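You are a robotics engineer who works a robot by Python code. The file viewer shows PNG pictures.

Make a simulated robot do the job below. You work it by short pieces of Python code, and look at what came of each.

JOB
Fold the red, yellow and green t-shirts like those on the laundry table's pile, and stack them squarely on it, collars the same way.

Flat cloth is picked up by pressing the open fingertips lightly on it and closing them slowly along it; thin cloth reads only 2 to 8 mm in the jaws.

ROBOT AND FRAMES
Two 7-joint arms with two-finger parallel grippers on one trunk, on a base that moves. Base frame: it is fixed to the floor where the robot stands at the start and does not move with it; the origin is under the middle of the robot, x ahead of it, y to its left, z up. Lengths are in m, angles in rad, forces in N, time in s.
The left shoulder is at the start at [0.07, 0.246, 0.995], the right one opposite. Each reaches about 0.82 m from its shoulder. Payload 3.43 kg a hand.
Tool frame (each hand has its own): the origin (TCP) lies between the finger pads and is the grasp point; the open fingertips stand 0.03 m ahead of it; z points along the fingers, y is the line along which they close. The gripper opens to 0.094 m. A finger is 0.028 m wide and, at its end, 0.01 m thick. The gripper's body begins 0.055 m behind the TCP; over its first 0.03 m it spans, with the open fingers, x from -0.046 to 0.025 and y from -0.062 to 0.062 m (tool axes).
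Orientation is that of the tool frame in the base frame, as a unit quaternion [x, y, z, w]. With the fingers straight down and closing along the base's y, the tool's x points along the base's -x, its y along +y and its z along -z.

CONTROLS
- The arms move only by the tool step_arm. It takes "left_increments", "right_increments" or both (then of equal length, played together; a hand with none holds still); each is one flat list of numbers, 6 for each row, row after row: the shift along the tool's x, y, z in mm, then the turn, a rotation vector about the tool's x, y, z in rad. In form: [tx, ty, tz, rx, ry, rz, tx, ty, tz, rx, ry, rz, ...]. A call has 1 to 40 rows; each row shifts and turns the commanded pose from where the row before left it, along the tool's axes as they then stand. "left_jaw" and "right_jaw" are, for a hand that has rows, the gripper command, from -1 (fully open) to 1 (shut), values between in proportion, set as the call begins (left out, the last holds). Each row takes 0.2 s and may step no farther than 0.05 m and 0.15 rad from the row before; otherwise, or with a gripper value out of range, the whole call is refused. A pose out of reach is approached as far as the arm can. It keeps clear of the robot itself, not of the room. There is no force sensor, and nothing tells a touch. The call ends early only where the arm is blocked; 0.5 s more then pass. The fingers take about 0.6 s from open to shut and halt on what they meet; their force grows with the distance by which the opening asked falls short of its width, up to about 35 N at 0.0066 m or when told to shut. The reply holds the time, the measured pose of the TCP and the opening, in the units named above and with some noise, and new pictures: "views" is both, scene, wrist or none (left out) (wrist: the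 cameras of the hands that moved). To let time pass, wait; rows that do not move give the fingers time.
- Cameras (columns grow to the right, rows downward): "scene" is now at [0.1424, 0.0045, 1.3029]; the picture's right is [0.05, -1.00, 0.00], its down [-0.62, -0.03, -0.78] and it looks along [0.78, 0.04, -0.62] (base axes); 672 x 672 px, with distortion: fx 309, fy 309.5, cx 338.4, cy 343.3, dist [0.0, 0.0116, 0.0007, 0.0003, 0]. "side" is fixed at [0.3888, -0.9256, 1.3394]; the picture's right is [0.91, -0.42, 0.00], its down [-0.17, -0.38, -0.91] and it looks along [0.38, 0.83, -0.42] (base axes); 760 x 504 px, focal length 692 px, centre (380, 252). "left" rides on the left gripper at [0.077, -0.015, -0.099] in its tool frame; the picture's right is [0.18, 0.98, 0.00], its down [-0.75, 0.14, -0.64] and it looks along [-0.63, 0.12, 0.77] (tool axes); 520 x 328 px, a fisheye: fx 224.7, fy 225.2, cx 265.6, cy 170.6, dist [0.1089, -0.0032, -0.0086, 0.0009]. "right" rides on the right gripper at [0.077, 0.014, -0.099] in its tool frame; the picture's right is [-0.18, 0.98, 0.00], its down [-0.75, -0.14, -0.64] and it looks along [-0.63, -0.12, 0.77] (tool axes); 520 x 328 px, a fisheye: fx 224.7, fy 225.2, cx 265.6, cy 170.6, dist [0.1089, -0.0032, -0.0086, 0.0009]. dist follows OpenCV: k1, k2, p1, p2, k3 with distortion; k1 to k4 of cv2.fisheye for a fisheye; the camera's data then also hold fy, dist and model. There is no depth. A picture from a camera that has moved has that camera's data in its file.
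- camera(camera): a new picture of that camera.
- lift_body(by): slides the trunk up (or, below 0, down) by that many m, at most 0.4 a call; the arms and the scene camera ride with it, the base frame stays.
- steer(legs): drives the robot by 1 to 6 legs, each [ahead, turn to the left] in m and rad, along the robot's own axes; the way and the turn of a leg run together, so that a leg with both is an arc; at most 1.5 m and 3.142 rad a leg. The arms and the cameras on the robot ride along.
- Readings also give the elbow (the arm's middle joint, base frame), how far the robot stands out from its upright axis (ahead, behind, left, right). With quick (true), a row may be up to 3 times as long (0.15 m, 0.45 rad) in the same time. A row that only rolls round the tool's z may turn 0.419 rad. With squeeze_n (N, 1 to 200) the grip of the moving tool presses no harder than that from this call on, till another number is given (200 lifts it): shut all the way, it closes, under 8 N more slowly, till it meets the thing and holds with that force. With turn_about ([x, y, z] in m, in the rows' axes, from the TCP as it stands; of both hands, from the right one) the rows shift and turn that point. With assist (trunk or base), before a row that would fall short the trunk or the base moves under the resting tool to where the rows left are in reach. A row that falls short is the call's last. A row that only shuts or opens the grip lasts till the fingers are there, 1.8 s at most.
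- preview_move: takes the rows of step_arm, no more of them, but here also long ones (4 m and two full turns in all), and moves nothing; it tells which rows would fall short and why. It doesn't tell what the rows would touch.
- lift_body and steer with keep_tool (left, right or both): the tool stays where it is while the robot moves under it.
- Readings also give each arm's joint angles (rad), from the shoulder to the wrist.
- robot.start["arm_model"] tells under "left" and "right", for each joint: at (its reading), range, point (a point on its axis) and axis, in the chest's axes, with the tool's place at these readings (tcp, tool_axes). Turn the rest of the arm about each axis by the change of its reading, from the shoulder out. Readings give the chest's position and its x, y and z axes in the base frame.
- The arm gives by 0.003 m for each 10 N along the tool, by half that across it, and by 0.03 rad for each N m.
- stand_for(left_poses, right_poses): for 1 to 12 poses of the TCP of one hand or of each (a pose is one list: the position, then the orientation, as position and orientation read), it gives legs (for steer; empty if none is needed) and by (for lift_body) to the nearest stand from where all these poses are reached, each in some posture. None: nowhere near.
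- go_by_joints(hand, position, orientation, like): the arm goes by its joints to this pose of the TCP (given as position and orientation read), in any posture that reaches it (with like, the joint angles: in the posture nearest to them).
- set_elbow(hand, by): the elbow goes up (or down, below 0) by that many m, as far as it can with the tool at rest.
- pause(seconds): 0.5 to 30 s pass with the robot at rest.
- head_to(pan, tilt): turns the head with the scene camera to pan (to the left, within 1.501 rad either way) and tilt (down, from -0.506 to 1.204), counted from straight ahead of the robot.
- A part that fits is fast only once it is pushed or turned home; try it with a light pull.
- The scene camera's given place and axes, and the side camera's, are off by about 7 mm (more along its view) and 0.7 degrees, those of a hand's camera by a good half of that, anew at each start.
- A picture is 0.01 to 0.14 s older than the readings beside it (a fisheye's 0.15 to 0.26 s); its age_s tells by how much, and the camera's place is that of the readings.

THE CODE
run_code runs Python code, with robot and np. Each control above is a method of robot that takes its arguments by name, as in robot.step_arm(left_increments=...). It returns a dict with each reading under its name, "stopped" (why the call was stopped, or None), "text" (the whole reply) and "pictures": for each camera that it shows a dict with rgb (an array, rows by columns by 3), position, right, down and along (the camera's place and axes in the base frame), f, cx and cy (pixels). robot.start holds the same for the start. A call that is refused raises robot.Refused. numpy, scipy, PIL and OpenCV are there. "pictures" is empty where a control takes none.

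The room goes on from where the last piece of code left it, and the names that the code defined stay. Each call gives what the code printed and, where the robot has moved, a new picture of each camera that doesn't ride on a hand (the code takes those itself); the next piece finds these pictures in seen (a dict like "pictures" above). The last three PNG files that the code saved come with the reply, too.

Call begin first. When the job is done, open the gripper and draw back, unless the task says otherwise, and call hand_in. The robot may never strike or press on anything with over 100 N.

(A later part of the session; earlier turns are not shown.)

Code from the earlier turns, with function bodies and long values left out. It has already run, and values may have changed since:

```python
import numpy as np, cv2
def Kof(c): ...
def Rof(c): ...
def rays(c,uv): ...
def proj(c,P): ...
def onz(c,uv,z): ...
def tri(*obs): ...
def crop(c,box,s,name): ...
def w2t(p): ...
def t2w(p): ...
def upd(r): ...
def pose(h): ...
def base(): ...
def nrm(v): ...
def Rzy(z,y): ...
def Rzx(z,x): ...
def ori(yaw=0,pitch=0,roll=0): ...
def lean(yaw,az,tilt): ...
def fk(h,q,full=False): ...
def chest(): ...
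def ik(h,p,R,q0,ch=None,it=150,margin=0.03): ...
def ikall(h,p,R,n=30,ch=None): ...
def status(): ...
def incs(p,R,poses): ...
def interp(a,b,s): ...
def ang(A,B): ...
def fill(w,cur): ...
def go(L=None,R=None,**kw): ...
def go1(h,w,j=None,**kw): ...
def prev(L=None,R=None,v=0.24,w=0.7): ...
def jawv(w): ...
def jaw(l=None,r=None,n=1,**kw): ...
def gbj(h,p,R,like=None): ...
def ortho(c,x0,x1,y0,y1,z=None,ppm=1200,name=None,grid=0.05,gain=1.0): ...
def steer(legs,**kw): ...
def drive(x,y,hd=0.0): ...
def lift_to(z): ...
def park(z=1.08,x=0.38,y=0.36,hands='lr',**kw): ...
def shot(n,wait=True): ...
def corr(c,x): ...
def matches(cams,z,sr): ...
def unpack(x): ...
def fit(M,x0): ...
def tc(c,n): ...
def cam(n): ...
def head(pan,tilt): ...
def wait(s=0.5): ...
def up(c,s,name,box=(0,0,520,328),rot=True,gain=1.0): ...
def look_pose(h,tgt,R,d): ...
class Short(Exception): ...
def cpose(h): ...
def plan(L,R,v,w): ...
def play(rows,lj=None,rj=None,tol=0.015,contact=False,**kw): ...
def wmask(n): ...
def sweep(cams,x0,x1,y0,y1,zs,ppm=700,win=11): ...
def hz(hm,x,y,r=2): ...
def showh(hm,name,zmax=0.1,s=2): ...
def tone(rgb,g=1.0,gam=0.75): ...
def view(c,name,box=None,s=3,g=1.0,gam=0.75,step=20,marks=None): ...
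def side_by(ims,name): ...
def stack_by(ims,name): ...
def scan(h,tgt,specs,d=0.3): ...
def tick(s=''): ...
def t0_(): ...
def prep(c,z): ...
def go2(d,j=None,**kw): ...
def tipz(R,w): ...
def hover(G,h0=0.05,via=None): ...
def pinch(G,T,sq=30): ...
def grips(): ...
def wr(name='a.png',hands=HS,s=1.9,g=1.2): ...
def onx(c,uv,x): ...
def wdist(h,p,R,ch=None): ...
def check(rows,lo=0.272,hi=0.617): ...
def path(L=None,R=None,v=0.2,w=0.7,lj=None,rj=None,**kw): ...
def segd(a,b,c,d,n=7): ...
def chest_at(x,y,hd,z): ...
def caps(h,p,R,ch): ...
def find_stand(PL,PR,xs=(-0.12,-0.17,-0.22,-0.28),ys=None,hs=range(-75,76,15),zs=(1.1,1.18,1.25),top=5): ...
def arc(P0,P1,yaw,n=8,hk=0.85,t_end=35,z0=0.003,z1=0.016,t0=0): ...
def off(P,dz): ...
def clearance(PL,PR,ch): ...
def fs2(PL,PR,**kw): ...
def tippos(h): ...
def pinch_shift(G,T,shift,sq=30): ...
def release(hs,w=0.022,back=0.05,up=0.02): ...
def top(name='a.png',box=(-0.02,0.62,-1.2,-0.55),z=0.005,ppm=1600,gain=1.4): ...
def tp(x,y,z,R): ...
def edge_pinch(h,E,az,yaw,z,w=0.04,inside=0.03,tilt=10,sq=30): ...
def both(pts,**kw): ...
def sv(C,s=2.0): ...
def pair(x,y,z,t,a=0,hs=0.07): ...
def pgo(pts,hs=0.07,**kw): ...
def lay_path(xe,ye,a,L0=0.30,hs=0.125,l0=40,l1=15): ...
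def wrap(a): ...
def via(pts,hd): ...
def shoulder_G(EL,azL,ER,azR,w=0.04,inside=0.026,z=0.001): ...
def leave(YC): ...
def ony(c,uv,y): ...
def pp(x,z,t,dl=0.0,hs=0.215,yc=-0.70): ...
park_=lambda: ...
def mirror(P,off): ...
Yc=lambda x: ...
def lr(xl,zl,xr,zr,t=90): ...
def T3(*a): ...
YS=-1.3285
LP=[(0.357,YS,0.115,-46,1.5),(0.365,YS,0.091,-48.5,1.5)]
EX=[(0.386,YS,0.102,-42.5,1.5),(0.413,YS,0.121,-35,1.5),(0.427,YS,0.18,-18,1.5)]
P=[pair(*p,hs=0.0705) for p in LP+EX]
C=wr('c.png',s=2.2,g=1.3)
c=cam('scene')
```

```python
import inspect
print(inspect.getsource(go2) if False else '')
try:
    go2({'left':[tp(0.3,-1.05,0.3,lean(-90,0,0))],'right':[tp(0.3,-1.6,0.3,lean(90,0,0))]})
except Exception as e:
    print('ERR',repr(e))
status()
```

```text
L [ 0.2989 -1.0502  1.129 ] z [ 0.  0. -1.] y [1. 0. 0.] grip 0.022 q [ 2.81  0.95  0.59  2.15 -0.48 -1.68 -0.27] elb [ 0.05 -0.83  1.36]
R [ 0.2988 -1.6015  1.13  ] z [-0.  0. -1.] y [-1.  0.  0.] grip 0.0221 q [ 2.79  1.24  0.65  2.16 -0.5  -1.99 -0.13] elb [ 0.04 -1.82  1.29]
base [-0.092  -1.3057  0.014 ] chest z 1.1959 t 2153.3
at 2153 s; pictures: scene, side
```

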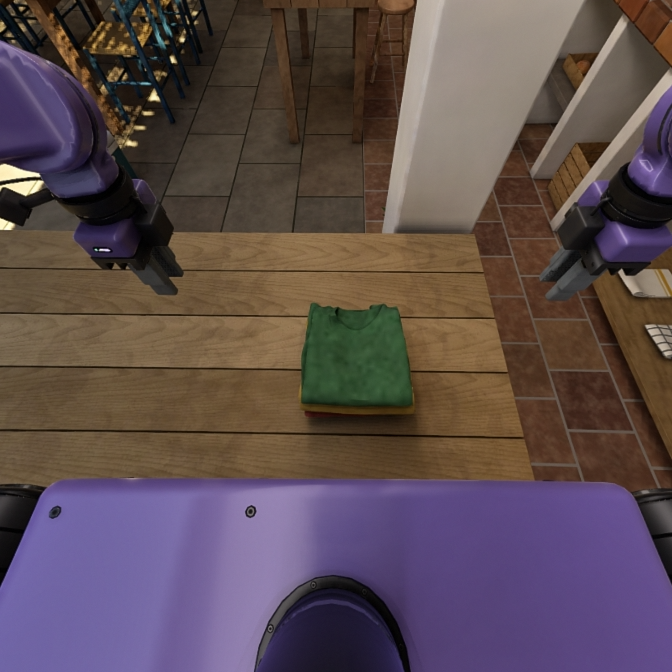

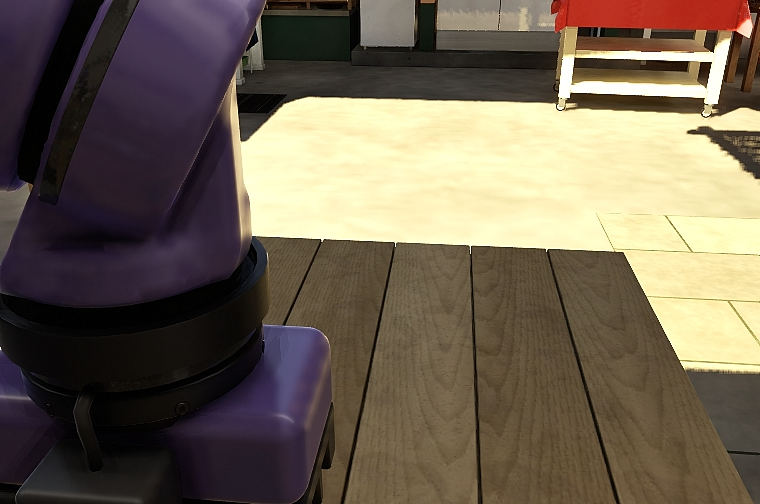

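```python
jaw(l=-1,r=-1)
import PIL.Image as I
ims=[]
for n in ('left','right'):
    c=robot.camera(camera=n)['pictures'][n]
    a=np.clip((c['rgb']/255.)**0.75*255*1.1,0,255).astype(np.uint8)
    ims.append(a)
I.fromarray(np.vstack(ims)).resize((1040,1312),I.LANCZOS).save('fin_wr.png')
c=robot.camera(camera='scene')['pictures']['scene']
a=np.clip((c['rgb']/255.)**0.8*255*1.15,0,255).astype(np.uint8)
I.fromarray(a[280:440,280:440]).resize((960,960),I.LANCZOS).save('fin_sc.png')
```

```text
at 2154 s; pictures: scene, side, fin_wr.png, fin_sc.png
```

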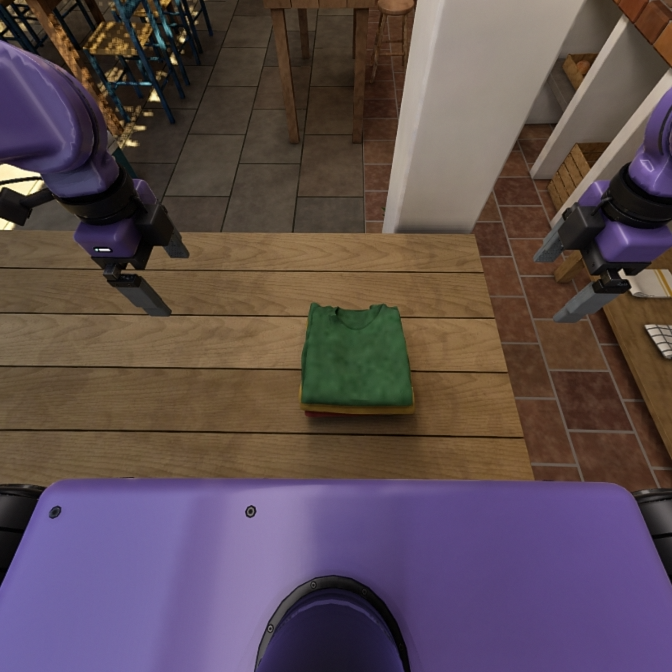

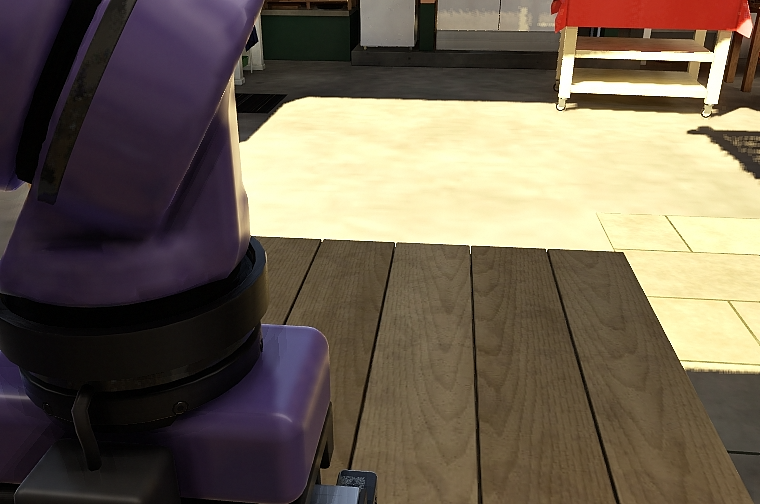

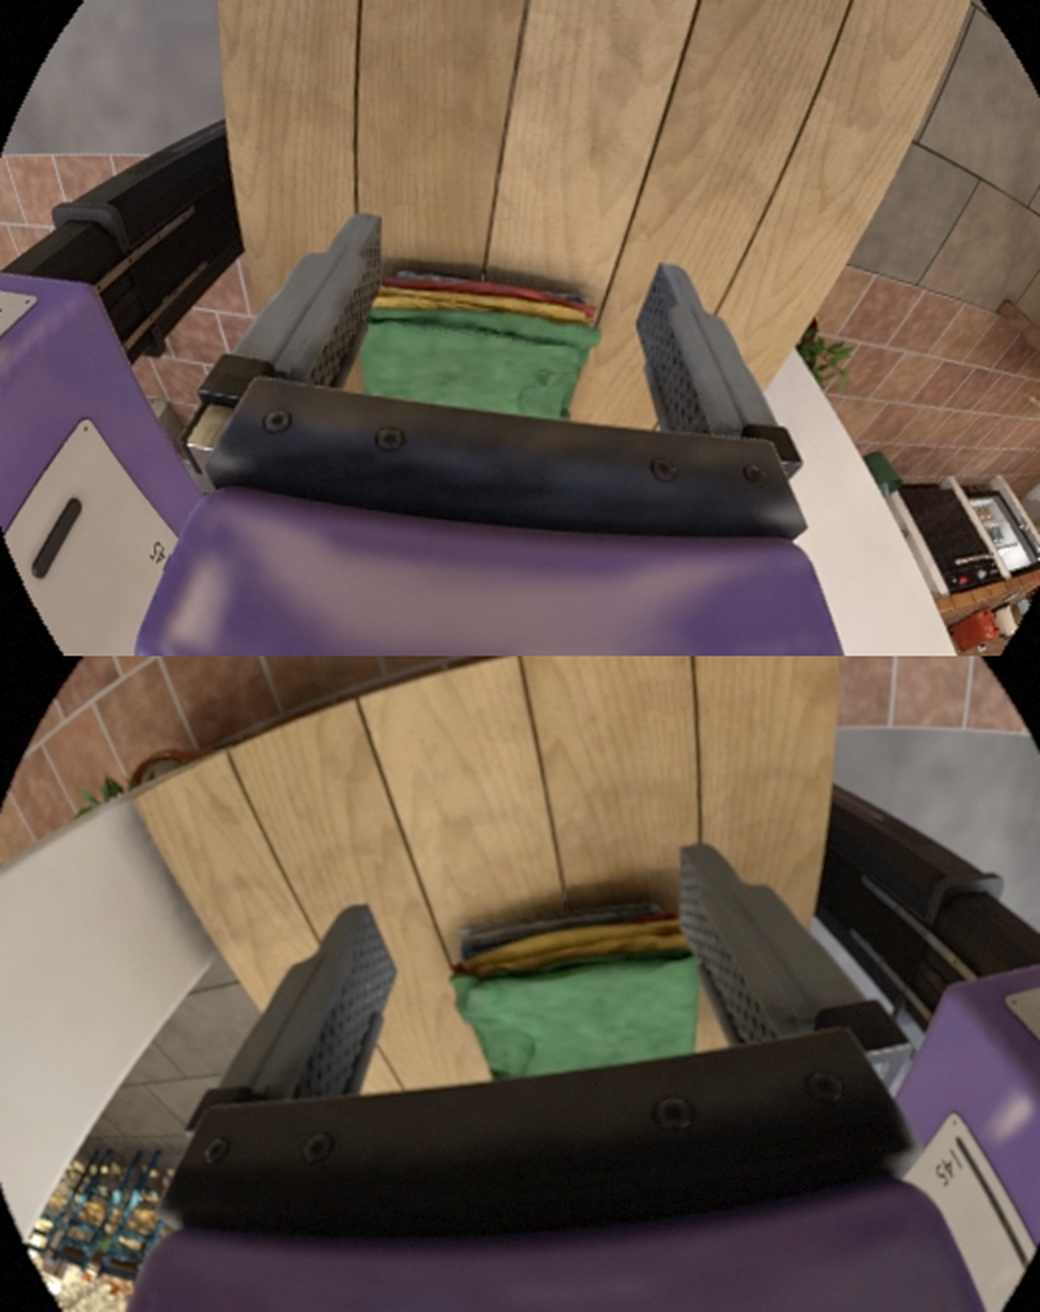

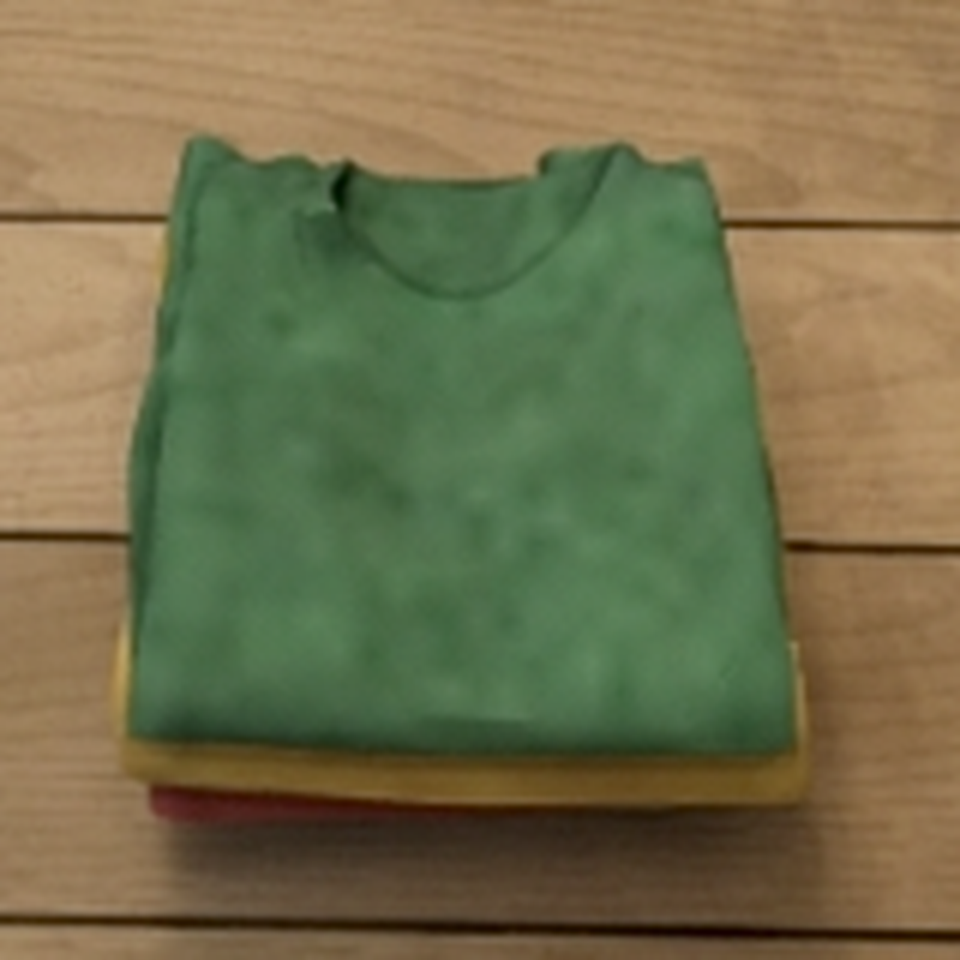

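```python
r=robot.steer(legs=[[-0.3,0]])
print(r['stopped'])
r=robot.pause(seconds=4)
print(r['text'][:900])
c=robot.camera(camera='scene')['pictures']['scene']
a=np.clip((c['rgb']/255.)**0.8*255*1.15,0,255).astype(np.uint8)
I.fromarray(a[170:330,275:435]).resize((960,960),I.LANCZOS).save('fin_sc2.png')
```

```text
None
clock: 2160.3
left_position: [0.14, -0.6019, 1.1303]
left_orientation: [0.867, 0.498, 0.002, -0.001]
left_grip_width: 0.0942
left_joint angles: [2.81, 0.944, 0.59, 2.147, -0.475, -1.677, -0.267]
left_elbow: [0.0326, -0.2854, 1.3611]
right_position: [-0.1404, -1.0746, 1.1313]
right_orientation: [-0.496, 0.868, 0.001, -0.001]
right_grip_width: 0.0938
right_joint angles: [2.791, 1.244, 0.653, 2.164, -0.499, -1.991, -0.129]
right_elbow: [-0.4697, -1.1317, 1.2906]
trunk travel left (down, up): [-0.776, 0.064]
robot x, y, heading: [-0.328, -0.6195, -0.513]
stands out: [0.462, 0.272, 0.55, 0.591]
chest position: [-0.3303, -0.6191, 1.1956]
chest axes: [[0.8713, -0.4907, -0.0001], [0.4907, 0.8713, 0.0], [0.0001, -0.0001, 1.0]]
head pan, tilt: [0.0, 1.1]
at 2160 s; pictures: scene, side, fin_sc2.png
```

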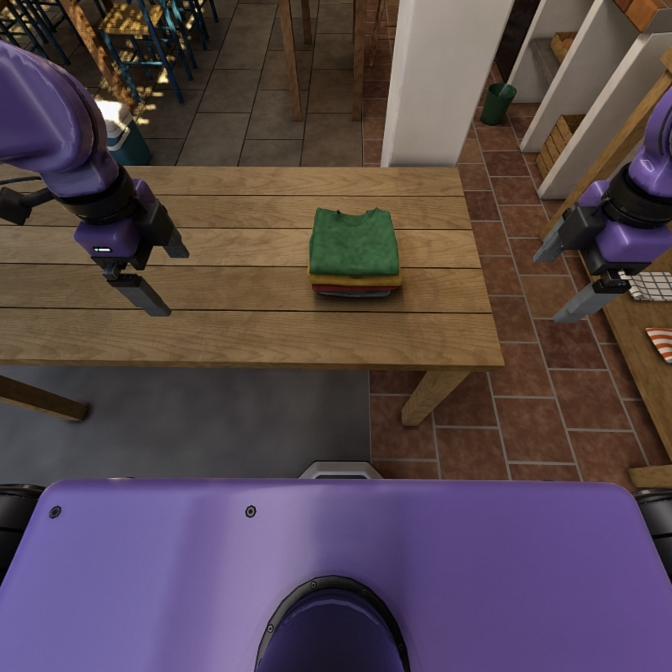

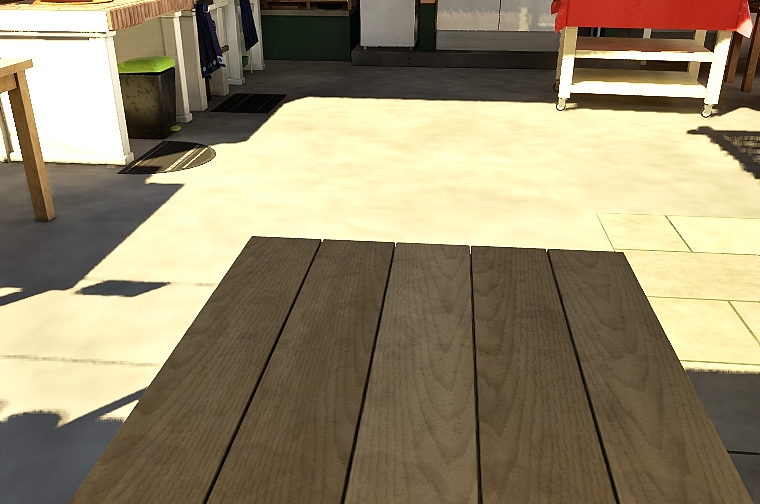

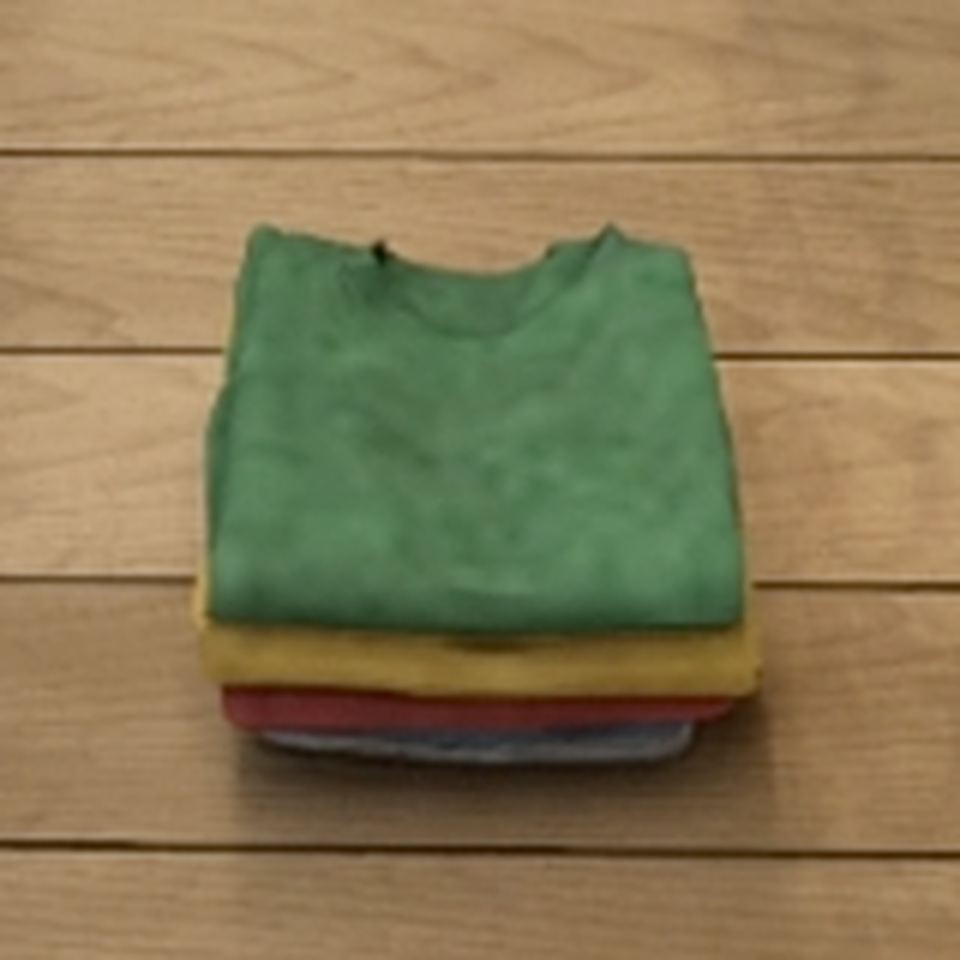

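Request:
hand_in()

```text
Handed in.
```

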